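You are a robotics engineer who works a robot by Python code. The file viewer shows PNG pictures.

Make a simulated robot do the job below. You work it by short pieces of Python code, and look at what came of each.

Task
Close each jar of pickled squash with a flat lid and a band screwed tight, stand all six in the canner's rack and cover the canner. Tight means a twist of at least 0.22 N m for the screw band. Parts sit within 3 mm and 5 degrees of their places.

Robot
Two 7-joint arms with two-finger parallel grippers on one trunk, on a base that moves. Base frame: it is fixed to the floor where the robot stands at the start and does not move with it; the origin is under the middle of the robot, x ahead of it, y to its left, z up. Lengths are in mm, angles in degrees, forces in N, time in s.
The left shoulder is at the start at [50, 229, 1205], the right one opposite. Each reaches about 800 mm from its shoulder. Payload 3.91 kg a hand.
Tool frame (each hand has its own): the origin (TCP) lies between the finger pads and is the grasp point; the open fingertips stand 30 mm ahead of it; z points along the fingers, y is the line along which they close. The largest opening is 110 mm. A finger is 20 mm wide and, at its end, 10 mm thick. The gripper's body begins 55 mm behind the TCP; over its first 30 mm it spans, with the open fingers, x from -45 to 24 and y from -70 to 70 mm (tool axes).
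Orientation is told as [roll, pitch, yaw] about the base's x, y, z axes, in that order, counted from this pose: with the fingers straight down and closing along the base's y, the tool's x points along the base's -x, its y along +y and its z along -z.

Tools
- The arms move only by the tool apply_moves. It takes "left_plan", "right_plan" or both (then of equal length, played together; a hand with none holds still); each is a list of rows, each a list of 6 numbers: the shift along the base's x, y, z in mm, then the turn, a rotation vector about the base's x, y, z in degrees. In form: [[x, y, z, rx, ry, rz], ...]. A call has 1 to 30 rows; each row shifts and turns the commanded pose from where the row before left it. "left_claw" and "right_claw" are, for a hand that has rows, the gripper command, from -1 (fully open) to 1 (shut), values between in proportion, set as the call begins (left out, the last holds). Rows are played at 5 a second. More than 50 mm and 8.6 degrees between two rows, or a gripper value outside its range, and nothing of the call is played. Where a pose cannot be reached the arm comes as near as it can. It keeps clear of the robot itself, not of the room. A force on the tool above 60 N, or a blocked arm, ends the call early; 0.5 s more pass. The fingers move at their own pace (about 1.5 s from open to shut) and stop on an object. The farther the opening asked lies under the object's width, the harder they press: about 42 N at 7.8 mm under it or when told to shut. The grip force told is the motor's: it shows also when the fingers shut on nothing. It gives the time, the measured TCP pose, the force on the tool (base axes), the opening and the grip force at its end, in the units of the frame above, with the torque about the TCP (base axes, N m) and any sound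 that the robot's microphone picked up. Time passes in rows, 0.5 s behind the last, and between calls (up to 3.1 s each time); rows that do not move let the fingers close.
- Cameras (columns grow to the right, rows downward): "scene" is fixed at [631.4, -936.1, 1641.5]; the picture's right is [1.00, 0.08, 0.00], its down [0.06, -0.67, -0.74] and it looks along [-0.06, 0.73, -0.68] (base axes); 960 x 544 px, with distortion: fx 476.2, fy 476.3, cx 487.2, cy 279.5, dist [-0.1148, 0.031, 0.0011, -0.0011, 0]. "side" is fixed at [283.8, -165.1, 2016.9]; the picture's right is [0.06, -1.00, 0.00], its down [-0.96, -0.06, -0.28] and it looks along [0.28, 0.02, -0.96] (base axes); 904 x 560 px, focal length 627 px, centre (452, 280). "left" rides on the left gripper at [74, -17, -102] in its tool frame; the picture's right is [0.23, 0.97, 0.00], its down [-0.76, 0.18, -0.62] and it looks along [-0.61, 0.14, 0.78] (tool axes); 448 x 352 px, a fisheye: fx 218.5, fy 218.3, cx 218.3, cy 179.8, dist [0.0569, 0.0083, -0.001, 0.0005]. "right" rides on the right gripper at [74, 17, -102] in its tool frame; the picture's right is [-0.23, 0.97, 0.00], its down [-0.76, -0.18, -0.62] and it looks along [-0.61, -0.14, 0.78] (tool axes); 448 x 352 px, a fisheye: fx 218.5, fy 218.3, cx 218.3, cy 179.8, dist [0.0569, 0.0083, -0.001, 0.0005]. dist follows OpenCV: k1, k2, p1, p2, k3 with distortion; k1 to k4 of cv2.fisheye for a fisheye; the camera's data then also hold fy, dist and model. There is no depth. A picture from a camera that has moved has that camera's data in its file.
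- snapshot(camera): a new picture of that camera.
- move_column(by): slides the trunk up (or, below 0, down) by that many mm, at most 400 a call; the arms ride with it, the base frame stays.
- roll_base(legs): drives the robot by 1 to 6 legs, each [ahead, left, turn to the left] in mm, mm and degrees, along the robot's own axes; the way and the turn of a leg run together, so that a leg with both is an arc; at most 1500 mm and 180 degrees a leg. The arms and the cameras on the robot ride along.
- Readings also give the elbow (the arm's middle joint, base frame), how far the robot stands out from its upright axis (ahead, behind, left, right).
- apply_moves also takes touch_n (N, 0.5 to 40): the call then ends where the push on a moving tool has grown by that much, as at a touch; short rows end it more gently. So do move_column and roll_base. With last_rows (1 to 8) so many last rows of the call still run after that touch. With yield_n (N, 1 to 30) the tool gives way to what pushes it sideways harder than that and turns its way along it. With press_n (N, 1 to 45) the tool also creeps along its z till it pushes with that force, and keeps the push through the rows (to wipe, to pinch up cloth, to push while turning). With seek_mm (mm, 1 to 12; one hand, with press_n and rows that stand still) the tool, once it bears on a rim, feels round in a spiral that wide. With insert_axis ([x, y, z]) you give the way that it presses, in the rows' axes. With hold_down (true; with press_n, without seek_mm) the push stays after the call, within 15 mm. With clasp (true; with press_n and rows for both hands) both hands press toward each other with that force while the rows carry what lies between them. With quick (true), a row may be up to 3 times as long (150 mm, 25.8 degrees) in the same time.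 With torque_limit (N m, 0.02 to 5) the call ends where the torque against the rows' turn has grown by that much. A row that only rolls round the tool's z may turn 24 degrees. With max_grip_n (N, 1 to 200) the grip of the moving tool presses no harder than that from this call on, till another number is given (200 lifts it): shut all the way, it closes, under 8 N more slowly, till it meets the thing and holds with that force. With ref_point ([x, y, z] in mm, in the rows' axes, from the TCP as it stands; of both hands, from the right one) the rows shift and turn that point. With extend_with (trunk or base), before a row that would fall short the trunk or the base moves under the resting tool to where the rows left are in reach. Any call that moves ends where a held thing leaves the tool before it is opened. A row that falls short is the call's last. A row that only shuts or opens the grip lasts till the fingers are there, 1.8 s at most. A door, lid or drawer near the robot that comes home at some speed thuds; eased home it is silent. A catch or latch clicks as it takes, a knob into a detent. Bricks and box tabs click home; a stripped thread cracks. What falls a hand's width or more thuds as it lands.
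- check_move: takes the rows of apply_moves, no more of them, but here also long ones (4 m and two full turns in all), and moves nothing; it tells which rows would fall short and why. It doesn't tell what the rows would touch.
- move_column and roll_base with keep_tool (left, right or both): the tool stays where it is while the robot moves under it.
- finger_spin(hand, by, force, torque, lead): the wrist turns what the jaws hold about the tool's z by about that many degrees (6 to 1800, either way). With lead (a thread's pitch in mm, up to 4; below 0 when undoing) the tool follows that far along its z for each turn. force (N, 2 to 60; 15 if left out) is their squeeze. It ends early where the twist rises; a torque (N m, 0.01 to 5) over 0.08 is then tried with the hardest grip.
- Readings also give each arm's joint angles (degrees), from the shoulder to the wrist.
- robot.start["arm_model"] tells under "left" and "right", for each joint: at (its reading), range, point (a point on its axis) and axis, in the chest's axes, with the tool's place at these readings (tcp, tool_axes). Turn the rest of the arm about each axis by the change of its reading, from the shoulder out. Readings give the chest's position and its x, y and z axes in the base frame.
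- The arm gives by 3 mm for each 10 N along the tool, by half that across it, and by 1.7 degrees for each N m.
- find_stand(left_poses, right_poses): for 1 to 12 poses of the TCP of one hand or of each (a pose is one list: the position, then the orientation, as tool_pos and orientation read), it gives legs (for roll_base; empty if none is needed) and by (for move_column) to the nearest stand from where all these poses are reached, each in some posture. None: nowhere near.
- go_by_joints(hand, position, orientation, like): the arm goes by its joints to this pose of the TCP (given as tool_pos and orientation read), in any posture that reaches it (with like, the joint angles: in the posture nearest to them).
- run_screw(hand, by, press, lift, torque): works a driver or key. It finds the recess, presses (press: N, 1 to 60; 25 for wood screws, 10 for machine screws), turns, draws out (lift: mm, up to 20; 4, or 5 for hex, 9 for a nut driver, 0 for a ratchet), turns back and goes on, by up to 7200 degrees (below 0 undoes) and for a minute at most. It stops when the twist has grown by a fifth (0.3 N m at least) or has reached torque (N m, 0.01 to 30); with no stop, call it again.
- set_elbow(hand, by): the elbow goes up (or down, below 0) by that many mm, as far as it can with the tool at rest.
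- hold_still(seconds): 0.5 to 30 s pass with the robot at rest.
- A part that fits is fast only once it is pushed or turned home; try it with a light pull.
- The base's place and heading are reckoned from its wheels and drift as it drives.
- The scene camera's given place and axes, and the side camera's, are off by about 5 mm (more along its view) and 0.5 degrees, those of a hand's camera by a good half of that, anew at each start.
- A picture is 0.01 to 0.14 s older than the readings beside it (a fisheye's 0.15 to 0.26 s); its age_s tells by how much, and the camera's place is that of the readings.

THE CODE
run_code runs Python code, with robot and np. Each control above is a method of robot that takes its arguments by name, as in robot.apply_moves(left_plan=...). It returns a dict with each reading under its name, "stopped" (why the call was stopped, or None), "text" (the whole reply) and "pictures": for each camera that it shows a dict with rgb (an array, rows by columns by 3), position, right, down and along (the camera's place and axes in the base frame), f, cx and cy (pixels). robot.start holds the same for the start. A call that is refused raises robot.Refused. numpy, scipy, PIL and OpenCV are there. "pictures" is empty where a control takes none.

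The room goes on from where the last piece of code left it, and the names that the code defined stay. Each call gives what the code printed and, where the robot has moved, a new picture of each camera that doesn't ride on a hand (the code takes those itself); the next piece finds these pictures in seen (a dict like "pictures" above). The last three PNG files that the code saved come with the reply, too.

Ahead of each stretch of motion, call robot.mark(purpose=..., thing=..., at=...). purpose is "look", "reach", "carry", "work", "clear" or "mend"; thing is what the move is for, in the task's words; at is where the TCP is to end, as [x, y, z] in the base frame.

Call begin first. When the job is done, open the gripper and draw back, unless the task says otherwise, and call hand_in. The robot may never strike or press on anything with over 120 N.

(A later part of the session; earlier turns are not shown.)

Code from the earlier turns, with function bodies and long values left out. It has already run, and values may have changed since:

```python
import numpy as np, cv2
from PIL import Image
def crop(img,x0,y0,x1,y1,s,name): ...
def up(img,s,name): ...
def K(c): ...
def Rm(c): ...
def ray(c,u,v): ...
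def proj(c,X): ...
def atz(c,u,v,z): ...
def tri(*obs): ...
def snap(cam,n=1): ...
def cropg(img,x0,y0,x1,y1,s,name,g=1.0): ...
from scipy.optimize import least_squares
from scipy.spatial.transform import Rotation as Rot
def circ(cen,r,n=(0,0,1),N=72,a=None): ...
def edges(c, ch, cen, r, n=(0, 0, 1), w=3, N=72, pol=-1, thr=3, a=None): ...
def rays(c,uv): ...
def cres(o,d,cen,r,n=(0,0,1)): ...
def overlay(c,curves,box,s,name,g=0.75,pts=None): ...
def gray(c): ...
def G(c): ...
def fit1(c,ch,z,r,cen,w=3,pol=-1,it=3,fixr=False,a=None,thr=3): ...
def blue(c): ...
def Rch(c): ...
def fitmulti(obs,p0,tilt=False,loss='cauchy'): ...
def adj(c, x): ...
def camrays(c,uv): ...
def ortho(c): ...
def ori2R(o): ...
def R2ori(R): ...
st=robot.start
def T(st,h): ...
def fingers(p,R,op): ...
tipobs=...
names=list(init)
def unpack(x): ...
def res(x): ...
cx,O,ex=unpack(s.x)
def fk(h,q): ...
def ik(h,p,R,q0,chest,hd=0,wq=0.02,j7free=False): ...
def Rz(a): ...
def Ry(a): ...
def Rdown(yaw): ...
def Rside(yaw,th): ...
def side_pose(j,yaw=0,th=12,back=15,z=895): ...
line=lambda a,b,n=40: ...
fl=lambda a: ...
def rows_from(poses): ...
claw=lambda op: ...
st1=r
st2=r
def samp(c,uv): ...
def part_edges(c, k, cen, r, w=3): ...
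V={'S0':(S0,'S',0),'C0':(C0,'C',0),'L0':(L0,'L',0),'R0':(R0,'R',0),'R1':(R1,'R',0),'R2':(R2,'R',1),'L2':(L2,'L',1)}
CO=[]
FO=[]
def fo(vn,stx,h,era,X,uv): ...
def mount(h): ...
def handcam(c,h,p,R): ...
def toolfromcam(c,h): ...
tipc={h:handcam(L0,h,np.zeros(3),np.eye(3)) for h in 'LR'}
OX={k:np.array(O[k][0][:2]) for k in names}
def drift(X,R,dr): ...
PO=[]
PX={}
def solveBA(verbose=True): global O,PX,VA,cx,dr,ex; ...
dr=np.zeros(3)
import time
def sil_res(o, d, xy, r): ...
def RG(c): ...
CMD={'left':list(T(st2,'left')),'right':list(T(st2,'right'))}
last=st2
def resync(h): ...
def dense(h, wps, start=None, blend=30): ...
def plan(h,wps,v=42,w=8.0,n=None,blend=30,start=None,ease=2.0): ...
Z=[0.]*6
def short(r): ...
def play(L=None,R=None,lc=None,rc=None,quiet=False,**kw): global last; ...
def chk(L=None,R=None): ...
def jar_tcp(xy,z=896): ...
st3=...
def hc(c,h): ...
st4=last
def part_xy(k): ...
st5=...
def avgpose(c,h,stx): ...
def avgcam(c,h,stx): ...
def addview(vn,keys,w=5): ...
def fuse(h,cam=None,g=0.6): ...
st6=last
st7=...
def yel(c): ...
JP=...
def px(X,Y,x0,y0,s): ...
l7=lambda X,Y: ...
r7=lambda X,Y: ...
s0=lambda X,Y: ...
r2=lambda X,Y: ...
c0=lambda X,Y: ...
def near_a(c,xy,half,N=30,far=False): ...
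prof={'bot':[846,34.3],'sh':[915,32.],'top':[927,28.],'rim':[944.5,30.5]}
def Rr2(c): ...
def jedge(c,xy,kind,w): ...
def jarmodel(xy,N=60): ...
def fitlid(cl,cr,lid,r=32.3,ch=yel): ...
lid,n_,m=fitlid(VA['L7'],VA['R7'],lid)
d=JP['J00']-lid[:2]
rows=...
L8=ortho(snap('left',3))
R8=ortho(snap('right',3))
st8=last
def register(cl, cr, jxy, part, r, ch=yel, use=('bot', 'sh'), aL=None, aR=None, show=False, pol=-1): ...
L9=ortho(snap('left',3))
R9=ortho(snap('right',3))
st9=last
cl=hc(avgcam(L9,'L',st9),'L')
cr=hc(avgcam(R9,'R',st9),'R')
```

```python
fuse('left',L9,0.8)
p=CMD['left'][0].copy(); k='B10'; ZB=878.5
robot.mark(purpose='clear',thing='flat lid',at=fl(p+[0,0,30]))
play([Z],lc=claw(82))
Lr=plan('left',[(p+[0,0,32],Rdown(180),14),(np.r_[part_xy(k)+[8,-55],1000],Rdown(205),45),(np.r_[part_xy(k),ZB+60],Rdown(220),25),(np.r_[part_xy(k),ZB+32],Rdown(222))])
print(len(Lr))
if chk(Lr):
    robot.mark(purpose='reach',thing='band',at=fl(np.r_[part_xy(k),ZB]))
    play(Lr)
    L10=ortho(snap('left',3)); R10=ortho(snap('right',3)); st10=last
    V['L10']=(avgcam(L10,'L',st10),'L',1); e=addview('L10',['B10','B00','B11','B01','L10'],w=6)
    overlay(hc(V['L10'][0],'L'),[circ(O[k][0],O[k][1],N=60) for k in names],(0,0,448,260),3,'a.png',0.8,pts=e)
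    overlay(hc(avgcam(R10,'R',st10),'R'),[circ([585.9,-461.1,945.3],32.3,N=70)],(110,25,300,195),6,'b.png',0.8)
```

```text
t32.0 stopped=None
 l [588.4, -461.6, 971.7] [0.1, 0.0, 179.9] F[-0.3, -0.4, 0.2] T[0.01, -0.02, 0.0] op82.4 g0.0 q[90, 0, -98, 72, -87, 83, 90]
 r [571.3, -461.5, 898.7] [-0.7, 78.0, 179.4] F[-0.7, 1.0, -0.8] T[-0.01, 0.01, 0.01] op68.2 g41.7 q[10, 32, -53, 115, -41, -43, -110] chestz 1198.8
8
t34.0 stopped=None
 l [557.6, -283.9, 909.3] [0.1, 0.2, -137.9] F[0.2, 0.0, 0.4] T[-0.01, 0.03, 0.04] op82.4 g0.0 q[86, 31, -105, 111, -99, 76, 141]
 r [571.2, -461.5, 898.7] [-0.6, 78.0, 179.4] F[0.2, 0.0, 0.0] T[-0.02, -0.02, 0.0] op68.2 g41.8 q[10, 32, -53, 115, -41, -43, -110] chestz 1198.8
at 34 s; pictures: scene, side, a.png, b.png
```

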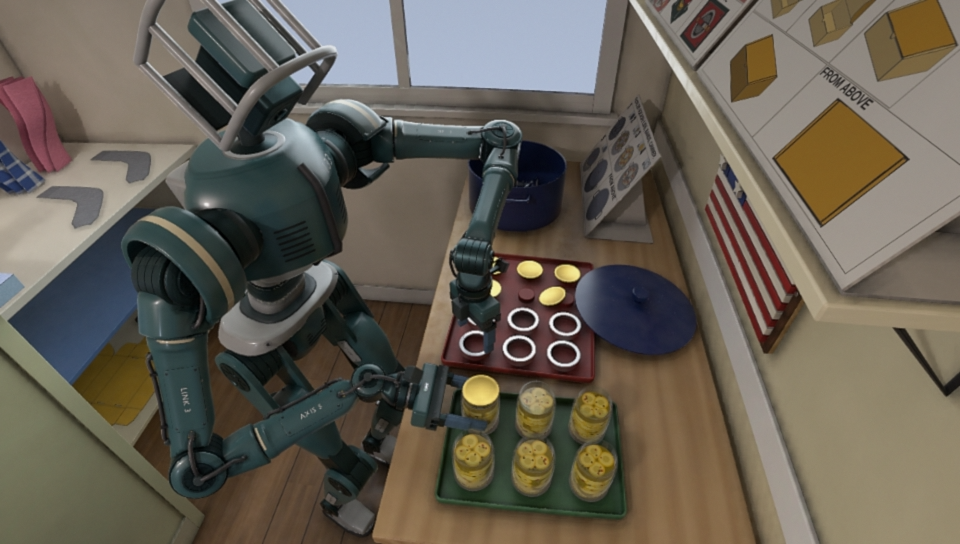

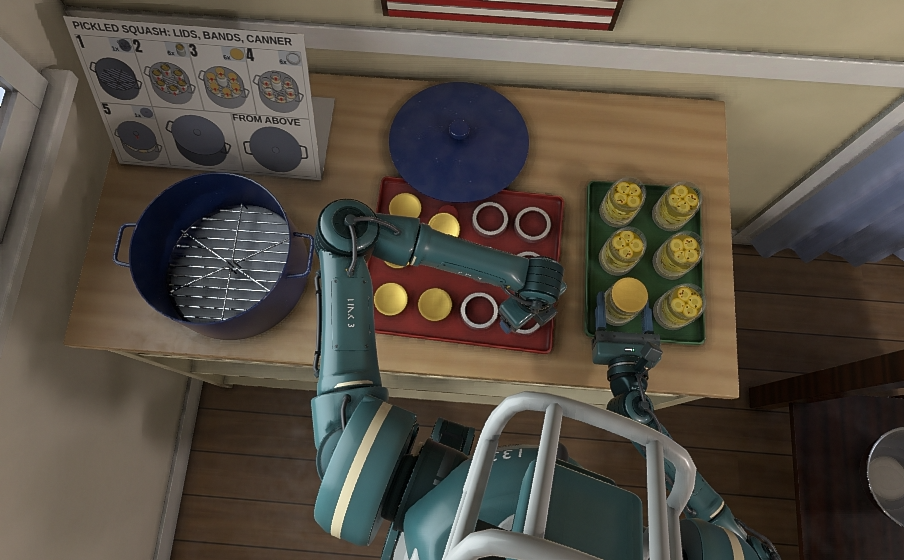

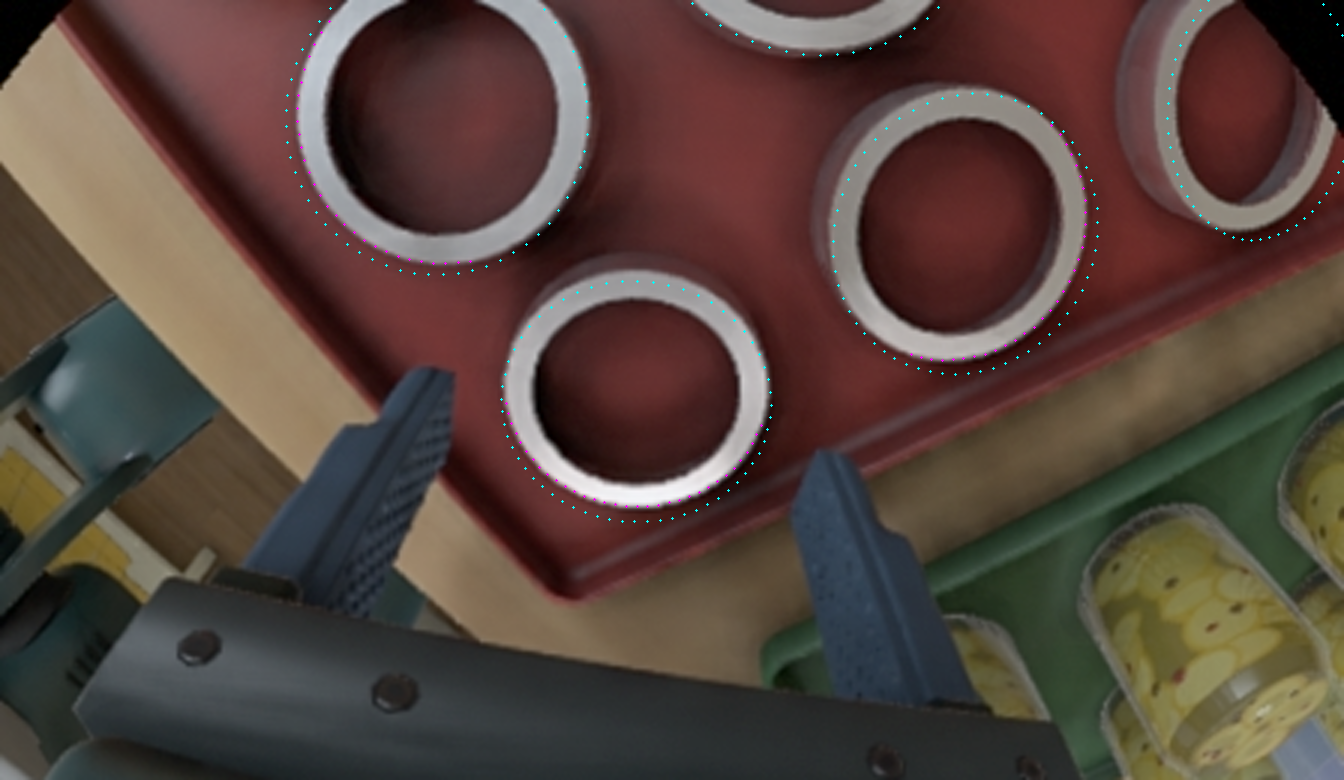

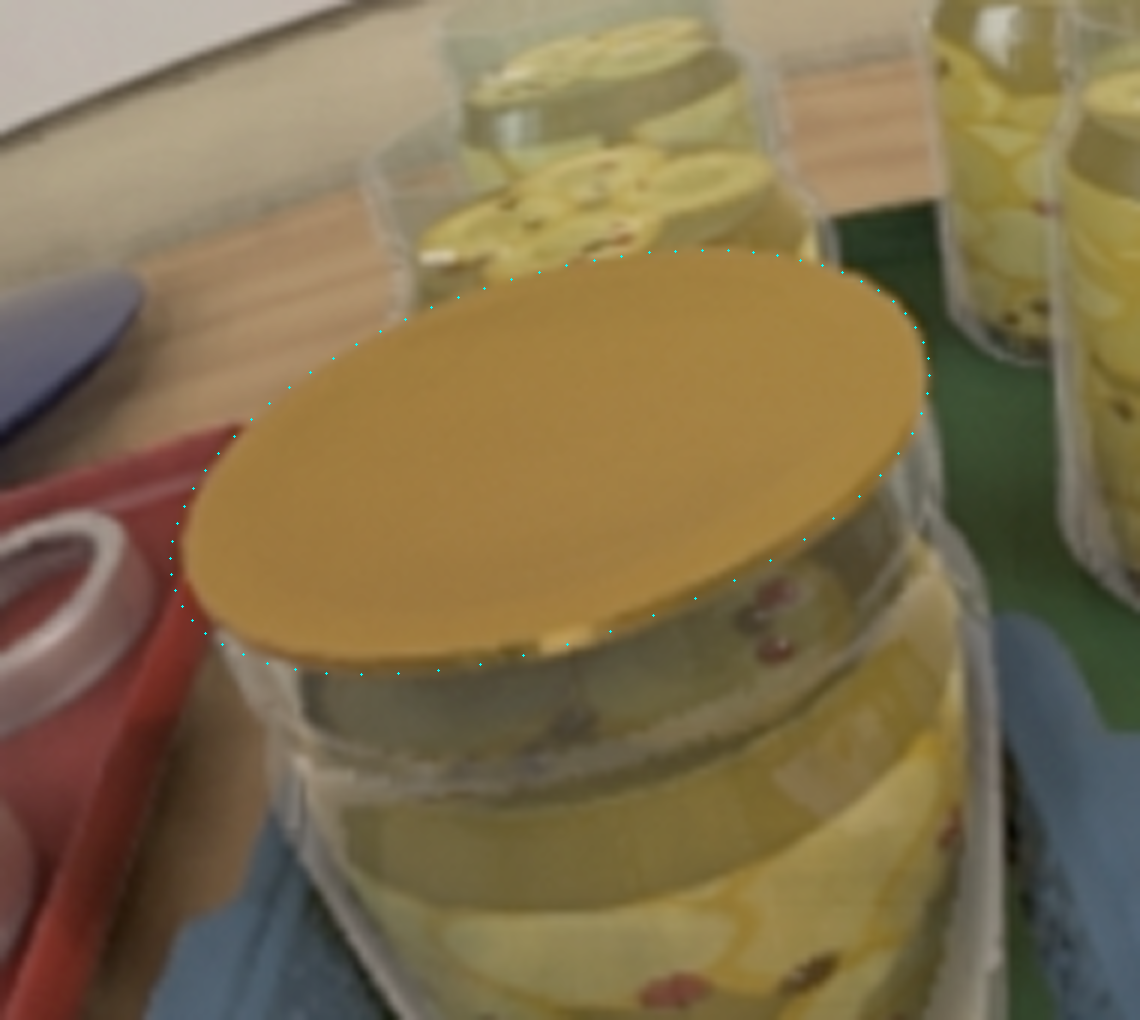

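```python
def locate(c,keys,sg=(2.5,2.5,2.5,.3,.3,.3),w0=7):
    x=np.zeros(6); sg=np.array(sg)
    for it in range(3):
        a=adj(c,x); ob=[]
        for k in keys:
            if ((np.array(O[k][0])-a['position'])@a['along'])<10: continue
            e=part_edges(a,k,O[k][0],O[k][1],w=[w0,3,2][it])
            if len(e)>=8: ob.append((k,camrays(c,e)))
        def f(x):
            a=adj(c,x); r_=np.concatenate([cres(a['position'],d@Rm(a),*O[k]) for k,d in ob])/0.6
            return np.r_[np.sign(r_)*np.sqrt(np.log1p(r_*r_/2)*2),x/sg]
        s=least_squares(f,x); x=s.x
    return adj(c,x),np.median(np.abs(s.fun))*0.6,[(k,len(d)) for k,d in ob]
def truetool(c,h):
    # tool pose from a calibrated camera pose
    c0=adj(handcam(c,h,np.zeros(3),np.eye(3)),cx[h]); R=Rm(c).T@Rm(c0); return c['position']-R@c0['position'],R
for vn,keys,sx in (('L10',['B10','B00','B11','B01','B12'],st10),('L5',['L11','L10','L00','L01','B01','B02','B12','B00'],st5),('L6',['L10','L00','B01','B02'],st6),('L7',['B10','B11','B00','B01'],st7),('L2',names[:5]+names[6:],st2)):
    a,m,n=locate(hc(V[vn][0],'L'),keys); p,R=truetool(a,'L'); pr_,Rr0=T(sx,'left')
    print(vn,'true-read',(p-pr_).round(1),np.degrees(Rot.from_matrix(R@Rr0.T).as_rotvec()).round(2),round(m,2),sx['chest position'],n)
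print(CMD['left'][0],toolfromcam(L10,'L')[0])
for sx in (st,st1,st2,st3,st4,st5,st6,st7,st8,st9,st10):
    a,b,_=fk('left',sx['left_joint angles']); A=np.array(sx['chest axes']); 
    print((A@a+sx['chest position']-T(sx,'left')[0]).round(1),sx['chest position'])
```

```text
L10 true-read [-1.1 -0.6  5.8] [0.06 0.05 0.04] 0.1 [159.5, -250.5, 1198.8] [('B10', 37), ('B00', 30), ('B11', 37), ('B12', 17)]
L5 true-read [ 0.3  0.  -0. ] [-0.13  0.16  0.23] 0.15 [159.5, -249.7, 1205.8] [('L11', 60), ('L10', 72), ('L00', 72), ('L01', 42), ('B01', 30), ('B02', 37)]
L6 true-read [-0.2 -0.4 -0.4] [-0.12  0.18  0.14] 0.17 [159.5, -249.7, 1205.8] [('L10', 72), ('L00', 72), ('B01', 29), ('B02', 38)]
L7 true-read [-0.7  0.3  2.1] [ 0.01  0.09 -0.55] 0.12 [159.5, -250.5, 1198.8] [('B10', 25), ('B11', 17), ('B00', 22)]
L2 true-read [ 0.9 -0.  -1.1] [-0.11 -0.05  0.27] 0.28 [160.1, -251.6, 1204.7] [('L00', 72), ('L01', 72), ('L02', 51), ('L10', 72), ('L11', 72), ('B00', 37), ('B01', 26), ('B10', 37), ('B11', 37), ('B12', 37)]
[ 556.65 -284.6   910.5 ] [ 556.47 -282.91  908.73]
[ 0.4  0.5 -0.8] [0.3, 0.6, 1203.6]
[ 0.6 -0.1 -0.8] [0.3, 0.6, 1203.3]
[  1.3 213.3  -0.5] [160.1, -251.6, 1204.7]
[-187.6  384.3   -1.3] [160.7, -251.7, 1202.0]
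[-186.8  395.5   -1.8] [161.2, -251.6, 1202.0]
[-169.5  265.9    0.2] [159.5, -249.7, 1205.8]
[-169.3  267.2    0.3] [159.5, -249.7, 1205.8]
[ 43.6 285.9  -0.7] [159.5, -250.5, 1198.8]
[ 42.  287.8  -1.8] [159.5, -250.5, 1198.8]
[ 40.9 287.4  -0.8] [159.4, -250.5, 1198.8]
[-56.2 236.5  -1. ] [159.5, -250.5, 1198.8]
at 34 s; pictures: none, as the robot has not moved
```

```python
r=robot.snapshot(camera='left'); c=r['pictures']['left']; print(c['age_s'],L10['age_s'],c['position'],L10['position'])
L10b=ortho(snap('left',3))
a,m,n=locate(hc(avgcam(L10b,'L',st10),'L'),['B10','B00','B11','B01','B12']); p,R=truetool(a,'L'); print(p,p-T(st10,'left')[0],m)
print(np.abs(L10b['rgb'].astype(float)-L10['rgb']).mean())
```

```text
0.243 0.243 [ 599.5 -220.8 1011. ] [ 599.5 -220.8 1011. ]
[ 556.49 -284.48  915.08] [-1.11 -0.58  5.78] 0.0877330750367726
1.3406385281385282
at 34 s; pictures: none, as the robot has not moved
```

```python
last=robot.hold_still(seconds=0.5); print(short(last)); st10b=last
L10b=ortho(snap('left',3))
a,m,n=locate(hc(avgcam(L10b,'L',st10b),'L'),['B10','B00','B11','B01','B12']); p,R=truetool(a,'L'); print(p,p-T(st10b,'left')[0],m,toolfromcam(L10b,'L')[0])
```

```text
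t34.5 stopped=None
 l [557.7, -284.0, 909.8] [0.1, 0.2, -138.0] F[0.4, 0.5, -0.2] T[-0.02, -0.03, 0.01] op82.4 g0.1 q[86, 31, -105, 111, -99, 76, 141]
 r [571.3, -461.5, 898.7] [-0.6, 78.0, 179.4] F[-0.6, -0.4, -0.5] T[0.01, 0.01, 0.02] op68.2 g41.4 q[10, 32, -53, 115, -41, -43, -110] chestz 1198.8
[ 556.05 -284.98  908.75] [-1.65 -0.98 -1.05] 0.10731644936656337 [ 556.51 -282.98  909.18]
at 35 s; pictures: scene, side
```

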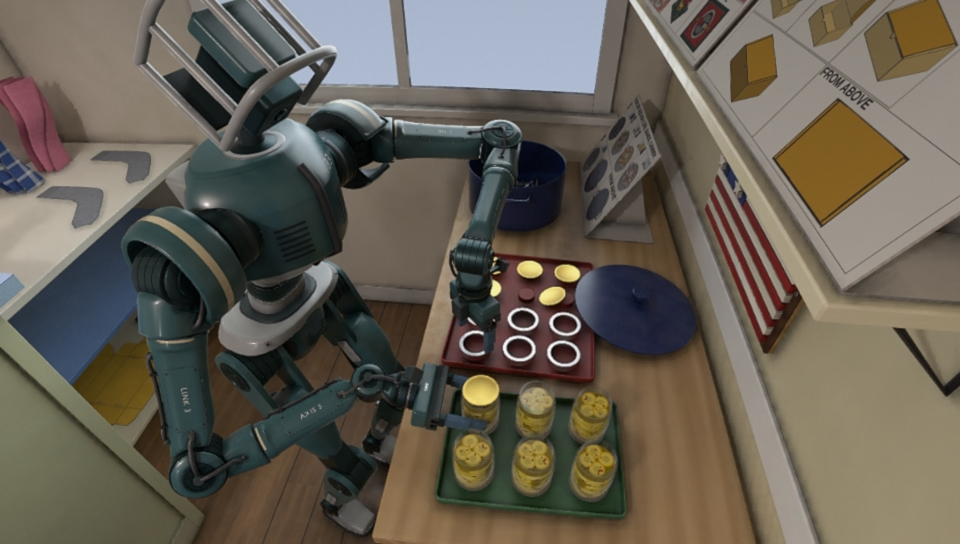

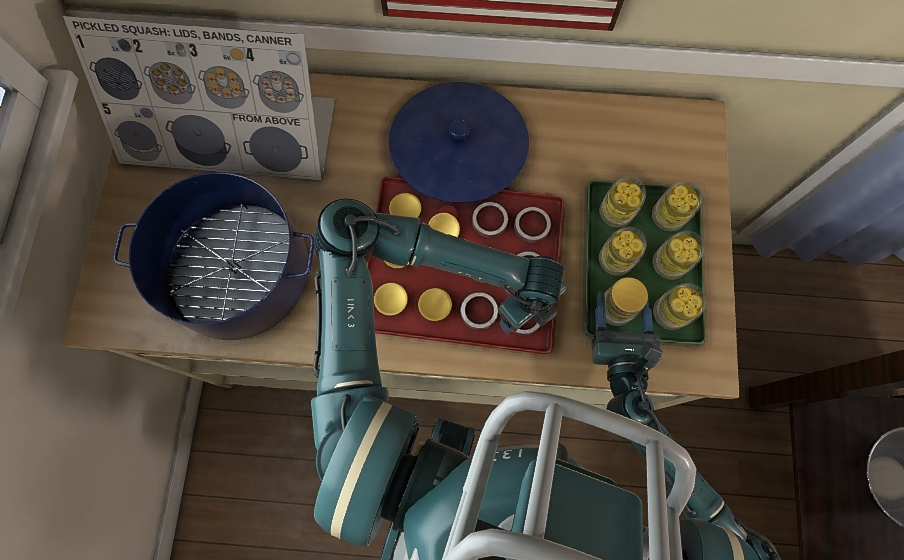

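```python
CO[:]=[c for c in CO if c[1]!='L10']; V['L10']=(avgcam(L10b,'L',st10b),'L',1); addview('L10',['B10','B00','B11','B01','B12'])
V['L9']=(avgcam(L9,'L',st9),'L',1); addview('L9',['B10','B00','B11','B01'])
VS={'L3':2.5,'L5':2.0,'L7':2.5,'R1':2.0,'R3':1.2,'L2':1.0,'R2':1.0}
import inspect
def solveBA(verbose=True):
    global cx,O,ex,dr,VA,PX
    hv=[v for v in V if V[v][1] in 'LR']; pk=list(PX)
    def unp(x):
        cx_,O_,rest=unpack(x); ex_=rest[:2]; dr_=rest[2:5]; o=5
        vn={v:rest[o+6*i:o+6*i+6] for i,v in enumerate(hv)}; o+=6*len(hv)
        px={k:rest[o+3*i:o+3*i+3] for i,k in enumerate(pk)}
        return cx_,O_,ex_,dr_,vn,px
    def views(cx_,dr_,vn):
        out={}
        for v,(c,t,era) in V.items():
            d=adj(c,cx_[t]+(vn[v] if v in vn else 0))
            if era==0:
                d['position'],Rr_=drift(d['position'],Rm(d).T,dr_); d['right'],d['down'],d['along']=Rr_.T
            out[v]=d
        return out
    def f(x):
        cx_,O_,ex_,dr_,vn,px=unp(x); cc=views(cx_,dr_,vn); out=[]
        for k,v,d in CO:
            c=cc[v]; dist=np.linalg.norm(np.array(O_[k][0])-c['position']); sig=0.35+0.45*dist/c['f']
            out.append(cres(c['position'],d[::2]@Rm(c),*O_[k])/sig*min(1,np.sqrt(20/len(d))))
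        for h in 'LR':
            c=adj(tipc[h],cx_[h])
            for X,uv in tipobs[h]:
                X=np.array(X,float); X[1]+=np.sign(X[1])*ex_[0]; X[2]+=ex_[1]; out.append((proj(c,X)[0]-uv)/1.0)
        for v,(p,R),era,X,uv in FO:
            Y=p+R@(X+[0,0,ex_[1]])
            if era==0: Y=drift(Y,R,dr_)[0]
            out.append((proj(cc[v],Y)[0]-uv)/0.8)
        for k,v,uv in PO: out.append((proj(cc[v],px[k])[0]-uv)/0.5)
        a=np.concatenate(out); a=np.sign(a)*np.sqrt(np.log1p(a*a/2)*2)
        pri=[cx_[n]/np.array(([4,4,6,.35,.35,.35] if n in 'SC' else [2.5,2.5,3,.3,.3,.3])) for n in 'SCLR']
        pri+=[vn[v]/np.array([1,1,1,.22,.22,.22])/VS.get(v,0.6) for v in hv]
        pri+=[(np.array(O_[k][0][:2])-OX[k])/30 for k in names]
        return np.concatenate([a,*pri,ex_/np.array([1,1.5]),dr_/np.array([4,4,.4])])
    x0=np.r_[np.concatenate([cx[n] for n in 'SCLR']),O['L00'][0][2],O['B00'][0][2],O['L00'][1],O['B00'][1],np.array([O[k][0][:2] for k in names]).ravel(),O['can'][0],O['can'][1],O['cov'][0],O['cov'][1],O['cov'][2][:2],ex,dr,np.zeros(6*len(hv)),np.array([PX[k] for k in pk]).ravel()]
    s=least_squares(f,x0,max_nfev=7); cx,O,ex,dr,vn,PX=unp(s.x); VA=views(cx,dr,vn)
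    if verbose:
        print('cost',s.cost,len(s.fun))
        for n in cx: print(n,cx[n])
        for v in vn: print(v,vn[v])
        for k in O: print(k,np.round(O[k][0],1),round(O[k][1],1))
        print('ex',ex,'drift',dr)
t0=time.time(); solveBA(); print(time.time()-t0)
p,R=truetool(VA['L10'],'L'); print(p,R2ori(R),CMD['left'][0])
```

```text
cost 121.624378181753 2783
S [-0.98 -0.61 -1.87 -0.21  0.13 -0.04]
C [ 2.16 -1.61 -8.28 -0.02 -0.01 -0.26]
L [ 5.18 -0.51  0.78  0.1   0.06 -0.41]
R [-1.86 -1.9  -1.44  0.1   0.1   0.06]
L0 [ 0.24  0.1  -0.19 -0.05  0.04 -0.05]
R0 [-0.05 -0.16  0.05  0.03 -0.03  0.02]
R1 [ 0.87 -0.45  0.18  0.1   0.18 -0.38]
R2 [ 0.26 -0.51  0.56 -0.03  0.18  0.07]
L2 [ 0.71  0.11  0.65  0.01  0.02 -0.09]
L5 [-0.02  0.08  0.61  0.18  0.09 -0.09]
R3 [-0.16  0.18 -0.44 -0.11  0.12  0.03]
L3 [ 0.18 -1.6  -0.06  0.04  0.12  0.14]
L7 [ 1.19  4.01 -2.7   0.03 -0.62  0.9 ]
R7 [-0.2   0.2  -0.15  0.02 -0.07 -0.01]
L6 [-0.04 -0.31 -0.2   0.07  0.02  0.01]
L10 [-0.06  0.07  0.35 -0.04 -0.01 -0.08]
L9 [ 0.06  0.   -0.04  0.    0.01  0.01]
L00 [572.7 -29.  861.1] 32.3
L01 [666.4 -35.  861.1] 32.3
L02 [760.  -41.  861.1] 32.3
L10 [ 567.5 -114.   861.1] 32.3
L11 [ 661.4 -119.9  861.1] 32.3
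L12 [ 733.6 -122.7  861.1] 32.3
B00 [ 562.2 -199.2  859.8] 34.8
B01 [ 655.9 -205.   859.8] 34.8
B02 [ 749.8 -210.9  859.8] 34.8
B10 [ 556.9 -284.1  859.8] 34.8
B11 [ 650.8 -290.   859.8] 34.8
B12 [ 745.  -295.6  859.8] 34.8
can [615.8 277.8 987. ] 139.9
cov [ 880.2 -154.4  860.9] 144.3
ex [ 0.68 -0.63] drift [1.88 0.58 0.31]
21.109858512878418
[ 556.82 -283.73  909.32] [   0.02    0.17 -137.88] [ 556.65 -284.6   910.5 ]
at 35 s; pictures: none, as the robot has not moved
```

```python
for kd in prof: prof[kd][0]-=0.5
for k_ in JP: JP[k_]=JP[k_]+[0.4,0.5]
CMD['left']=[p.copy(),R.copy()]
k='B10'; ZB=878.0
play(plan('left',[(np.r_[part_xy(k),ZB],Rdown(222))],v=16))
play([Z],lc=1.0,max_grip_n=32)
Wxy=np.array([586.4,-460.6]); p=CMD['left'][0].copy()
Lr=plan('left',[(p+[0,0,60],Rdown(226),35),(np.r_[Wxy+[-18,105],1000],Rdown(240),35),(np.r_[Wxy,1004],Rdown(253),14),(np.r_[Wxy,988],Rdown(253))],v=36)+[Z,Z]
print(len(Lr))
if chk(Lr):
    robot.mark(purpose='carry',thing='band onto the jar',at=fl(np.r_[Wxy,968]))
    play(Lr)
    L11=ortho(snap('left',4)); R11=ortho(snap('right',4)); st11=last
    up(L11['rgb'],2.8,'a.png'); up(R11['rgb'],2.8,'b.png')
```

```text
t35.7 stopped=None
 l [556.9, -284.2, 878.4] [0.1, 0.2, -138.0] F[-0.3, -0.4, 0.1] T[0.0, 0.03, -0.01] op82.4 g0.0 q[84, 30, -108, 109, -102, 73, 141]
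 r [571.2, -461.5, 898.7] [-0.6, 78.0, 179.4] F[-0.1, 0.5, -0.1] T[-0.04, 0.0, 0.0] op68.2 g41.7 q[10, 32, -53, 115, -40, -43, -110] chestz 1198.4
t36.7 stopped=None
 l [557.0, -284.4, 878.4] [-0.2, 0.1, -138.0] F[-0.1, 0.5, 0.1] T[0.01, -0.01, 0.0] op69.0 g28.3 q[84, 30, -107, 108, -102, 73, 141]
 r [571.3, -461.5, 898.7] [-0.6, 78.0, 179.4] F[-0.6, -1.1, -0.1] T[-0.01, -0.03, -0.02] op68.2 g41.3 q[10, 32, -53, 115, -40, -43, -110] chestz 1198.4
11
t39.2 stopped=None
 l [586.2, -462.2, 988.9] [-0.1, -0.1, -106.8] F[0.5, 0.6, -0.1] T[-0.02, 0.0, 0.03] op68.9 g28.2 q[91, 0, -96, 72, -88, 84, 163]
 r [571.4, -461.5, 898.7] [-0.6, 78.0, 179.4] F[-0.3, -0.8, -0.8] T[-0.02, -0.02, -0.01] op68.2 g41.7 q[10, 32, -53, 114, -42, -42, -109] chestz 1204.2
at 39 s; pictures: scene, side, a.png, b.png
```

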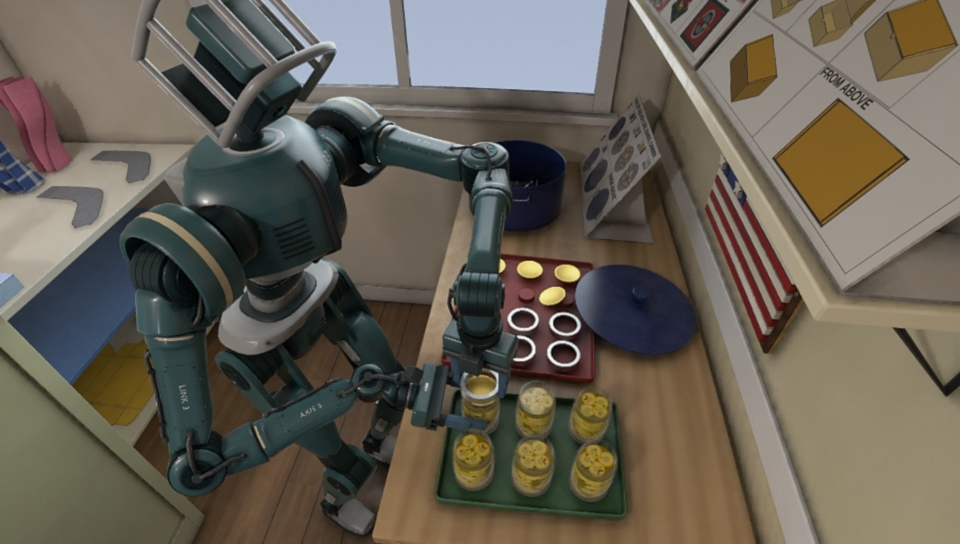

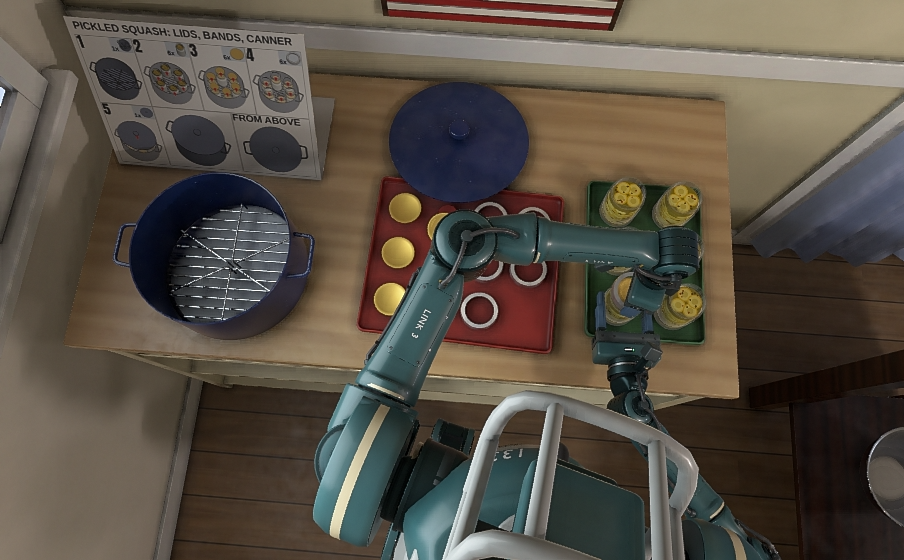

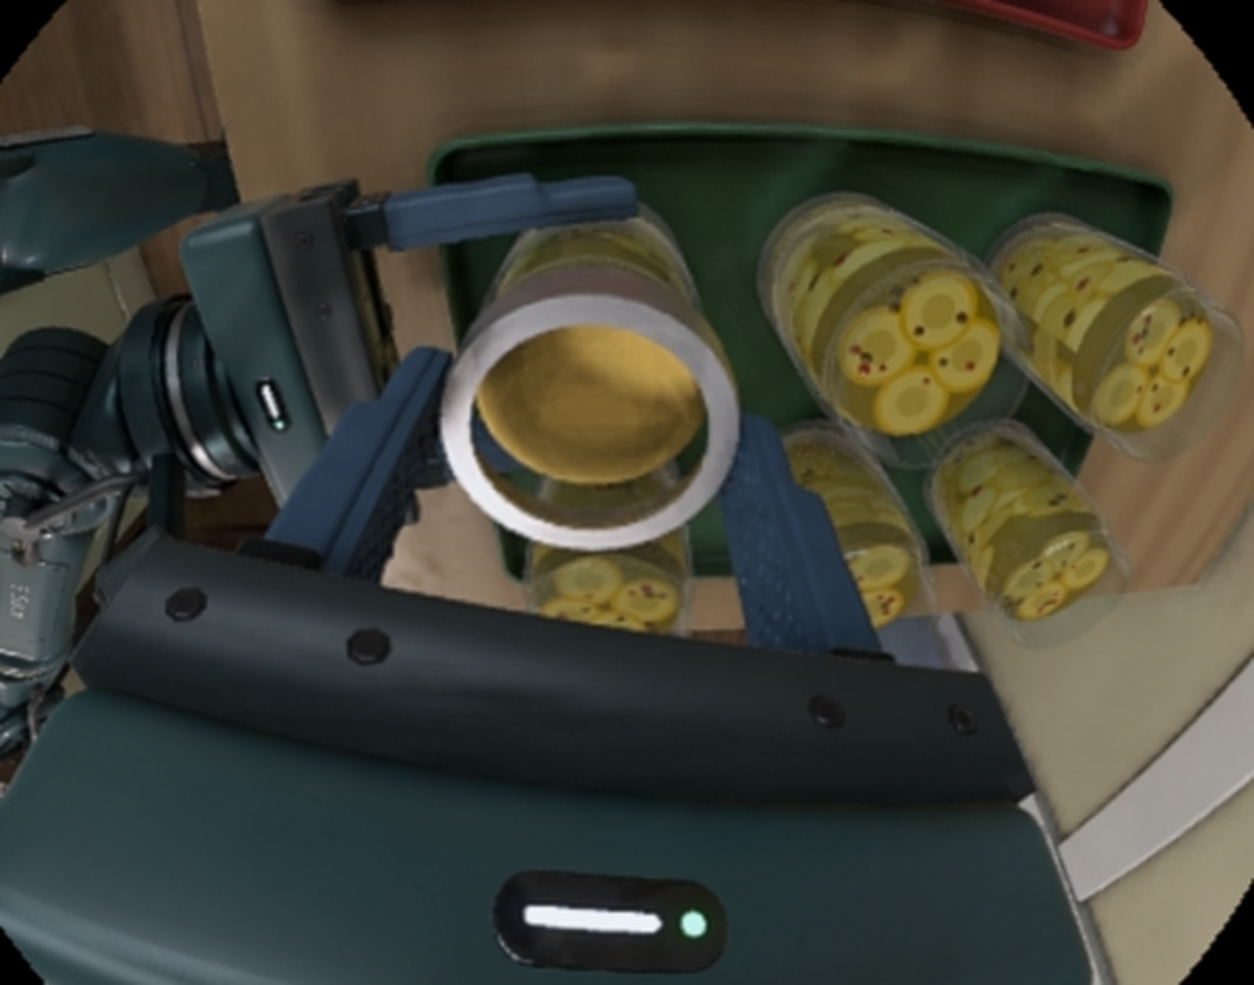

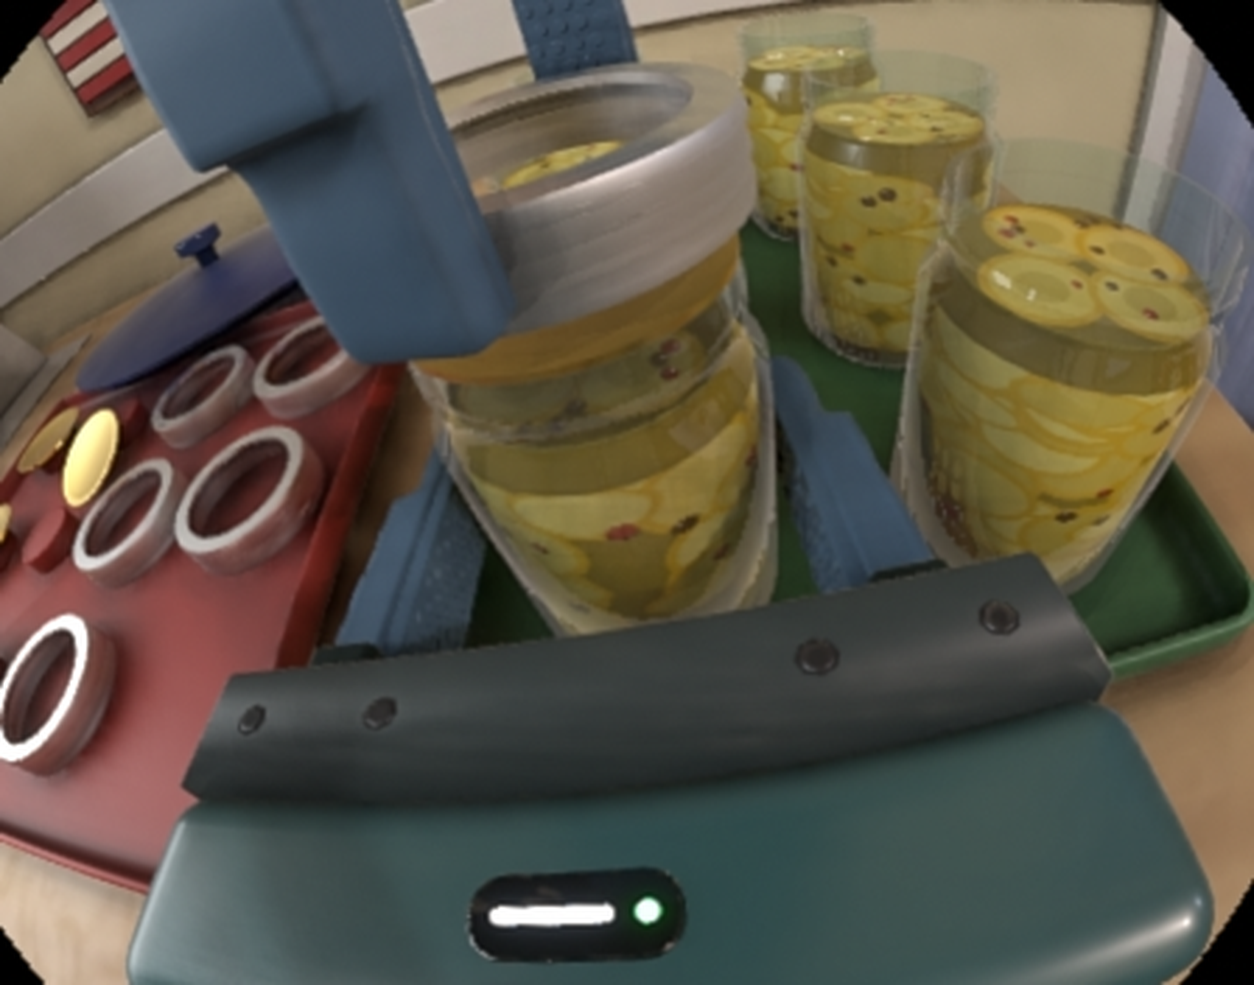

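```python
def sat(c):
    a=c['rgb'].astype(float); return a[:,:,0]-a[:,:,2]
def Bch(c): return c['rgb'][:,:,2].astype(float)
ZLID=944.8; BH=16.0; RI=27.0
def bandfit(cl,cr,lxy,bc,show='a.png',free=False,lidL=True,lidR=True):
    global BH,RI
    x=np.r_[lxy,bc,0,0,np.zeros(12),BH,RI]; sg=np.array([.8,.8,.8,.15,.15,.15])
    def circs(x):
        n_=np.array([x[5],x[6],1.]); 
        return {'top':(x[2:5],34.8,n_),'in':(x[2:5],x[20],n_),'low':(x[2:5]-n_*x[19],35.0,n_),'lid':(np.r_[x[:2],ZLID],32.3,(0,0,1)),'sh':(np.r_[x[:2],prof['sh'][0]],prof['sh'][1],(0,0,1))}
    for it,w in enumerate((5,3,2)):
        a=adj(cl,x[7:13]); b=adj(cr,x[13:19]); Cc=circs(x); ob=[]
        ob.append((0,'top',edges(a,Bch(a),*Cc['top'],w=w,thr=4,a=near_a(a,x[2:4],100,50,far=True))))
        ob.append((0,'in',edges(a,Bch(a),*Cc['in'],w=w,thr=4,pol=1,N=60)))
        if lidL: ob.append((0,'lid',edges(a,sat(a),*Cc['lid'],w=w,thr=4,a=near_a(a,x[:2],62,36,far=True))))
        az=near_a(b,x[:2],0,1)[0]
        ob.append((1,'low',edges(b,Bch(b),*Cc['low'],w=w+2,thr=4,a=az+np.radians(np.linspace(3,65,30)))))
        ob.append((1,'top',edges(b,sat(b),*Cc['top'],w=w+2,thr=1.5,pol=0,a=az+np.radians(np.linspace(90,135,14)))))
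        if lidR: ob.append((1,'lid',edges(b,sat(b),*Cc['lid'],w=w,thr=4,a=az+np.radians(np.linspace(-45,60,36)))))
        ob.append((1,'sh',jedge(b,x[:2],'sh',w)))
        ob=[(i,kd,e,camrays((cl,cr)[i],e)) for i,kd,e in ob if len(e)>4]
        def f(x):
            cc=(adj(cl,x[7:13]),adj(cr,x[13:19])); Cc=circs(x)
            a_=np.concatenate([cres(cc[i]['position'],d@Rm(cc[i]),*Cc[kd])/(0.4 if i==0 else 0.7) for i,kd,e,d in ob]); a_=np.sign(a_)*np.sqrt(np.log1p(a_*a_/2)*2)
            return np.r_[a_,x[7:13]/sg,x[13:19]/sg,x[5:7]/0.02,(x[19:21]-[BH,RI])/(1.0 if free else 0.02)]
        s=least_squares(f,x); x=s.x
    a=adj(cl,x[7:13]); b=adj(cr,x[13:19]); Cc=circs(x)
    if free: BH,RI=x[19:21]
    print('lid',x[:2].round(1),'band',x[2:5].round(1),'tilt',np.degrees(x[5:7]).round(1),'off',(x[2:4]-x[:2]).round(2),'h,ri',x[19:21].round(1),'res',np.median(np.abs(s.fun)).round(2),[(o[1],len(o[2])) for o in ob])
    pt,Rt=truetool(a,'L'); print(' band in tool',(Rt.T@(x[2:5]-pt)).round(1),'tool',pt.round(1))
    if show:
        cur=[circ(*v,N=70) for v in Cc.values()]
        i1=overlay(a,cur,(135,50,295,220),4,None,0.7,pts=np.vstack([o[2] for o in ob if o[0]==0])); i2=overlay(b,cur,(110,15,300,185),4,None,0.7,pts=np.vstack([o[2] for o in ob if o[0]==1]))
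        Image.fromarray(np.hstack([i1,i2])).save(show)
    return x,pt,Rt
xb,pt,Rt=bandfit(hc(avgcam(L11,'L',st11),'L'),hc(avgcam(R11,'R',st11),'R'),Wxy,[*Wxy,970],free=True)
```

```text
lid [ 586.2 -461.6] band [ 586.4 -461.9  970.2] tilt [-0.1  0.4] off [ 0.14 -0.31] h,ri [15.7 27.8] res 0.19 [('top', 50), ('in', 60), ('lid', 36), ('low', 30), ('top', 14), ('lid', 36), ('sh', 30)]
 band in tool [ 0.1 -0.1 18.9] tool [ 586.4 -462.   989. ]
at 39 s; pictures: a.png
```

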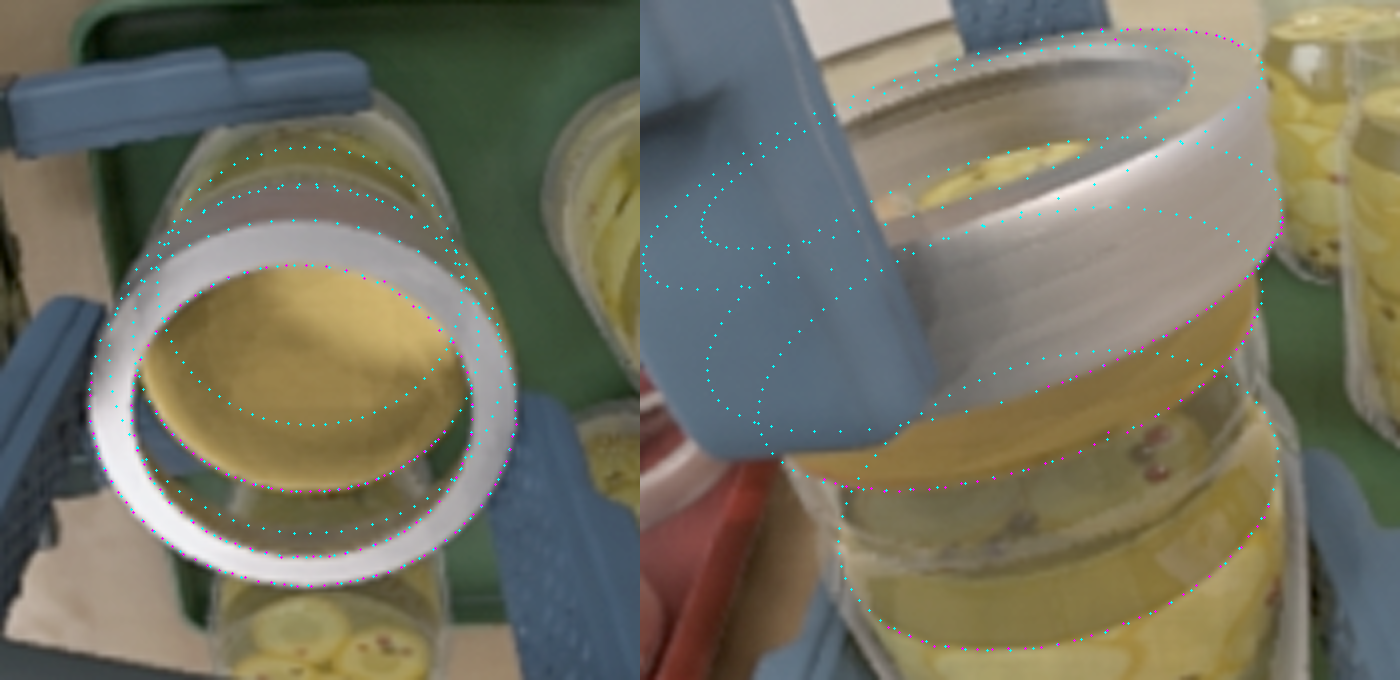

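```python
CMD['left'][0]=pt.copy()
d=xb[:2]-xb[2:4]
rows=[[d[0],d[1],-4,0,0,0]]+[[0,0,-4,0,0,0]]*2+[[0,0,-2.5,0,0,0]]*5
play([fl(r_) for r_ in rows],touch_n=5.0)
R12=ortho(snap('right',3)); L12_=ortho(snap('left',3)); st12=last
a=overlay(L12_,[],(135,50,295,220),4,None,0.7); b=overlay(R12,[],(110,15,300,185),4,None,0.7); Image.fromarray(np.hstack([a,b])).save('a.png')
print(last['text'])
```

```text
t41.3 stopped=stopped in row 8 (left hand): the force on the tool changed by as much as was asked; the commanded pose now lies on the row's line, as far along as the tool got
 l [585.8, -461.5, 969.5] [-0.1, -0.1, -106.9] F[1.1, -0.9, 0.5] T[0.0, 0.05, -0.03] op68.9 g28.4 q[89, 0, -97, 72, -89, 83, 163]
 r [571.4, -461.4, 898.7] [-0.6, 78.1, 179.5] F[0.6, 0.2, 0.7] T[0.01, -0.02, 0.0] op68.2 g41.6 q[10, 32, -53, 114, -42, -42, -109] chestz 1204.1
  ! stopped in row 8 (left hand): the force on the tool changed by as much as was asked; the commanded pose now lies on the row's line, as far along as the tool got
time: 41.3
left_tool_pos: [585.8, -461.5, 969.5]
left_orientation: [-0.1, -0.1, -106.9]
left_contact_force: [1.1, -0.9, 0.5]
left_torque: [0.0, 0.05, -0.03]
left_opening: 68.9
left_grasp_force: 28.4
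left_joint angles: [89.1, -0.4, -97.2, 71.9, -88.6, 82.8, 163.0]
left_elbow: [566.6, -160.2, 1197.6]
right_tool_pos: [571.4, -461.4, 898.7]
right_orientation: [-0.6, 78.1, 179.5]
right_contact_force: [0.6, 0.2, 0.7]
right_torque: [0.01, -0.02, 0.0]
right_opening: 68.2
right_grasp_force: 41.6
right_joint angles: [9.6, 31.7, -53.3, 114.3, -41.8, -42.1, -108.6]
right_elbow: [150.3, -644.8, 940.9]
left joints allow a turn about the tool's z of: [330.0, -10.0]
trunk travel left (down, up): [-425.0, 78.0]
robot x, y, heading: [160.8, -248.5, -17.6]
stands out: [526.0, 295.0, 295.0, 449.0]
chest position: [160.1, -251.0, 1204.1]
chest axes: [[0.9525, -0.3045, 0.0], [0.3045, 0.9525, 0.0], [0.0, 0.0, 1.0]]
stopped in row 8 (left hand): the force on the tool changed by as much as was asked; the commanded pose now lies on the row's line, as far along as the tool got
at 41 s; pictures: scene, side, a.png
```

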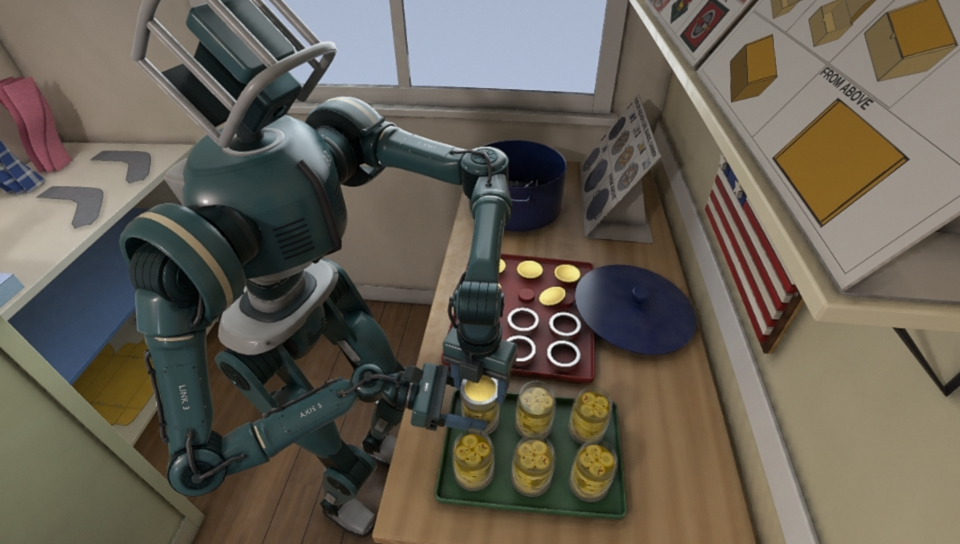

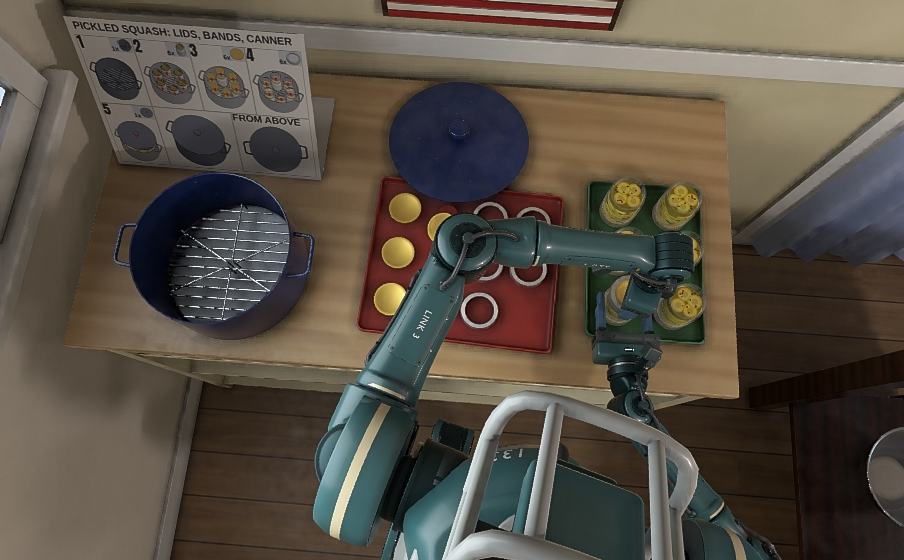

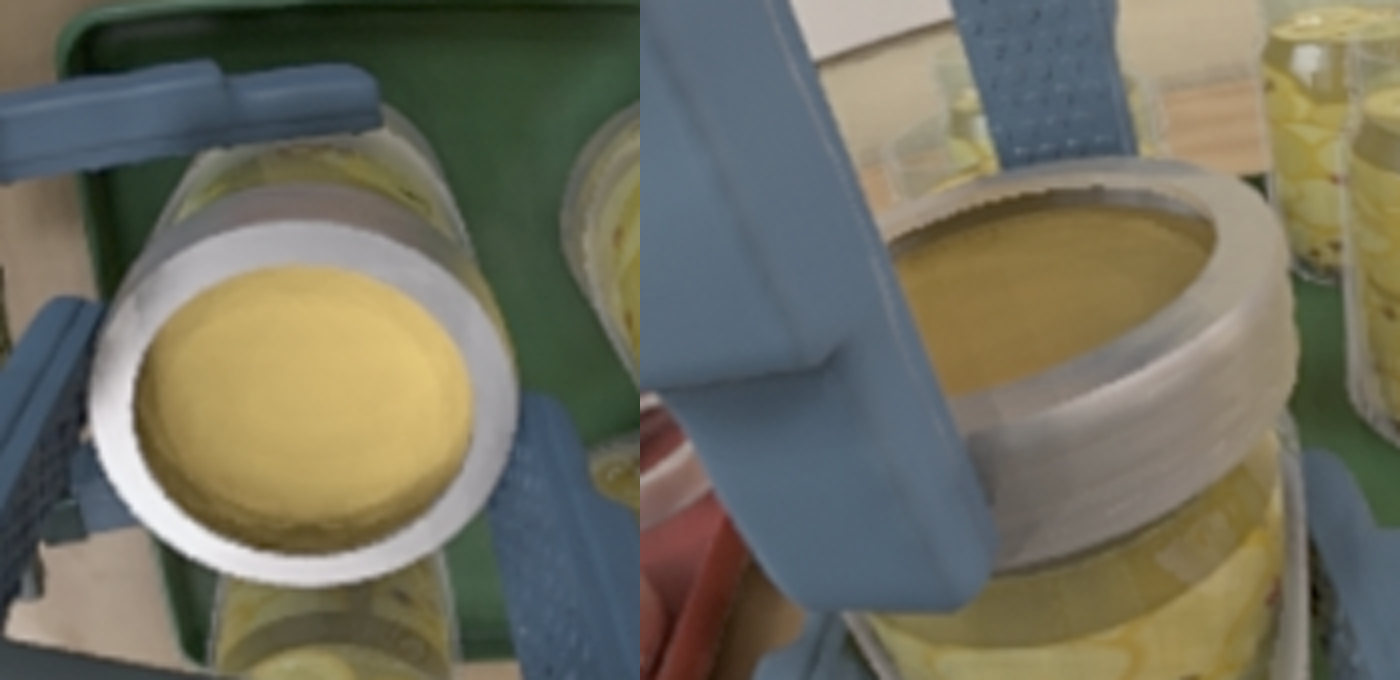

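```python
robot.mark(purpose='work',thing='screw band, clockwise',at=fl([*Wxy,966]))
r=play([[0,0,0,0,0,-15.]]*12,press_n=5,torque_limit=0.15)
R13=ortho(snap('right',2)); L13=ortho(snap('left',2))
a=overlay(L13,[],(135,50,295,220),4,None,0.7); b=overlay(R13,[],(110,15,300,185),4,None,0.7); Image.fromarray(np.hstack([a,b])).save('a.png')
```

```text
t44.2 stopped=None
 l [586.9, -460.6, 968.9] [-0.1, -0.2, 73.0] F[-0.2, 0.7, 4.1] T[-0.01, 0.07, 0.02] op68.9 g28.6 q[88, 0, -96, 72, -90, 83, -17]
 r [571.4, -461.5, 898.7] [-0.6, 78.0, 179.2] F[-0.6, 0.9, 0.4] T[0.0, -0.02, -0.04] op68.2 g41.5 q[10, 32, -53, 114, -42, -42, -109] chestz 1204.2
at 44 s; pictures: scene, side, a.png
```

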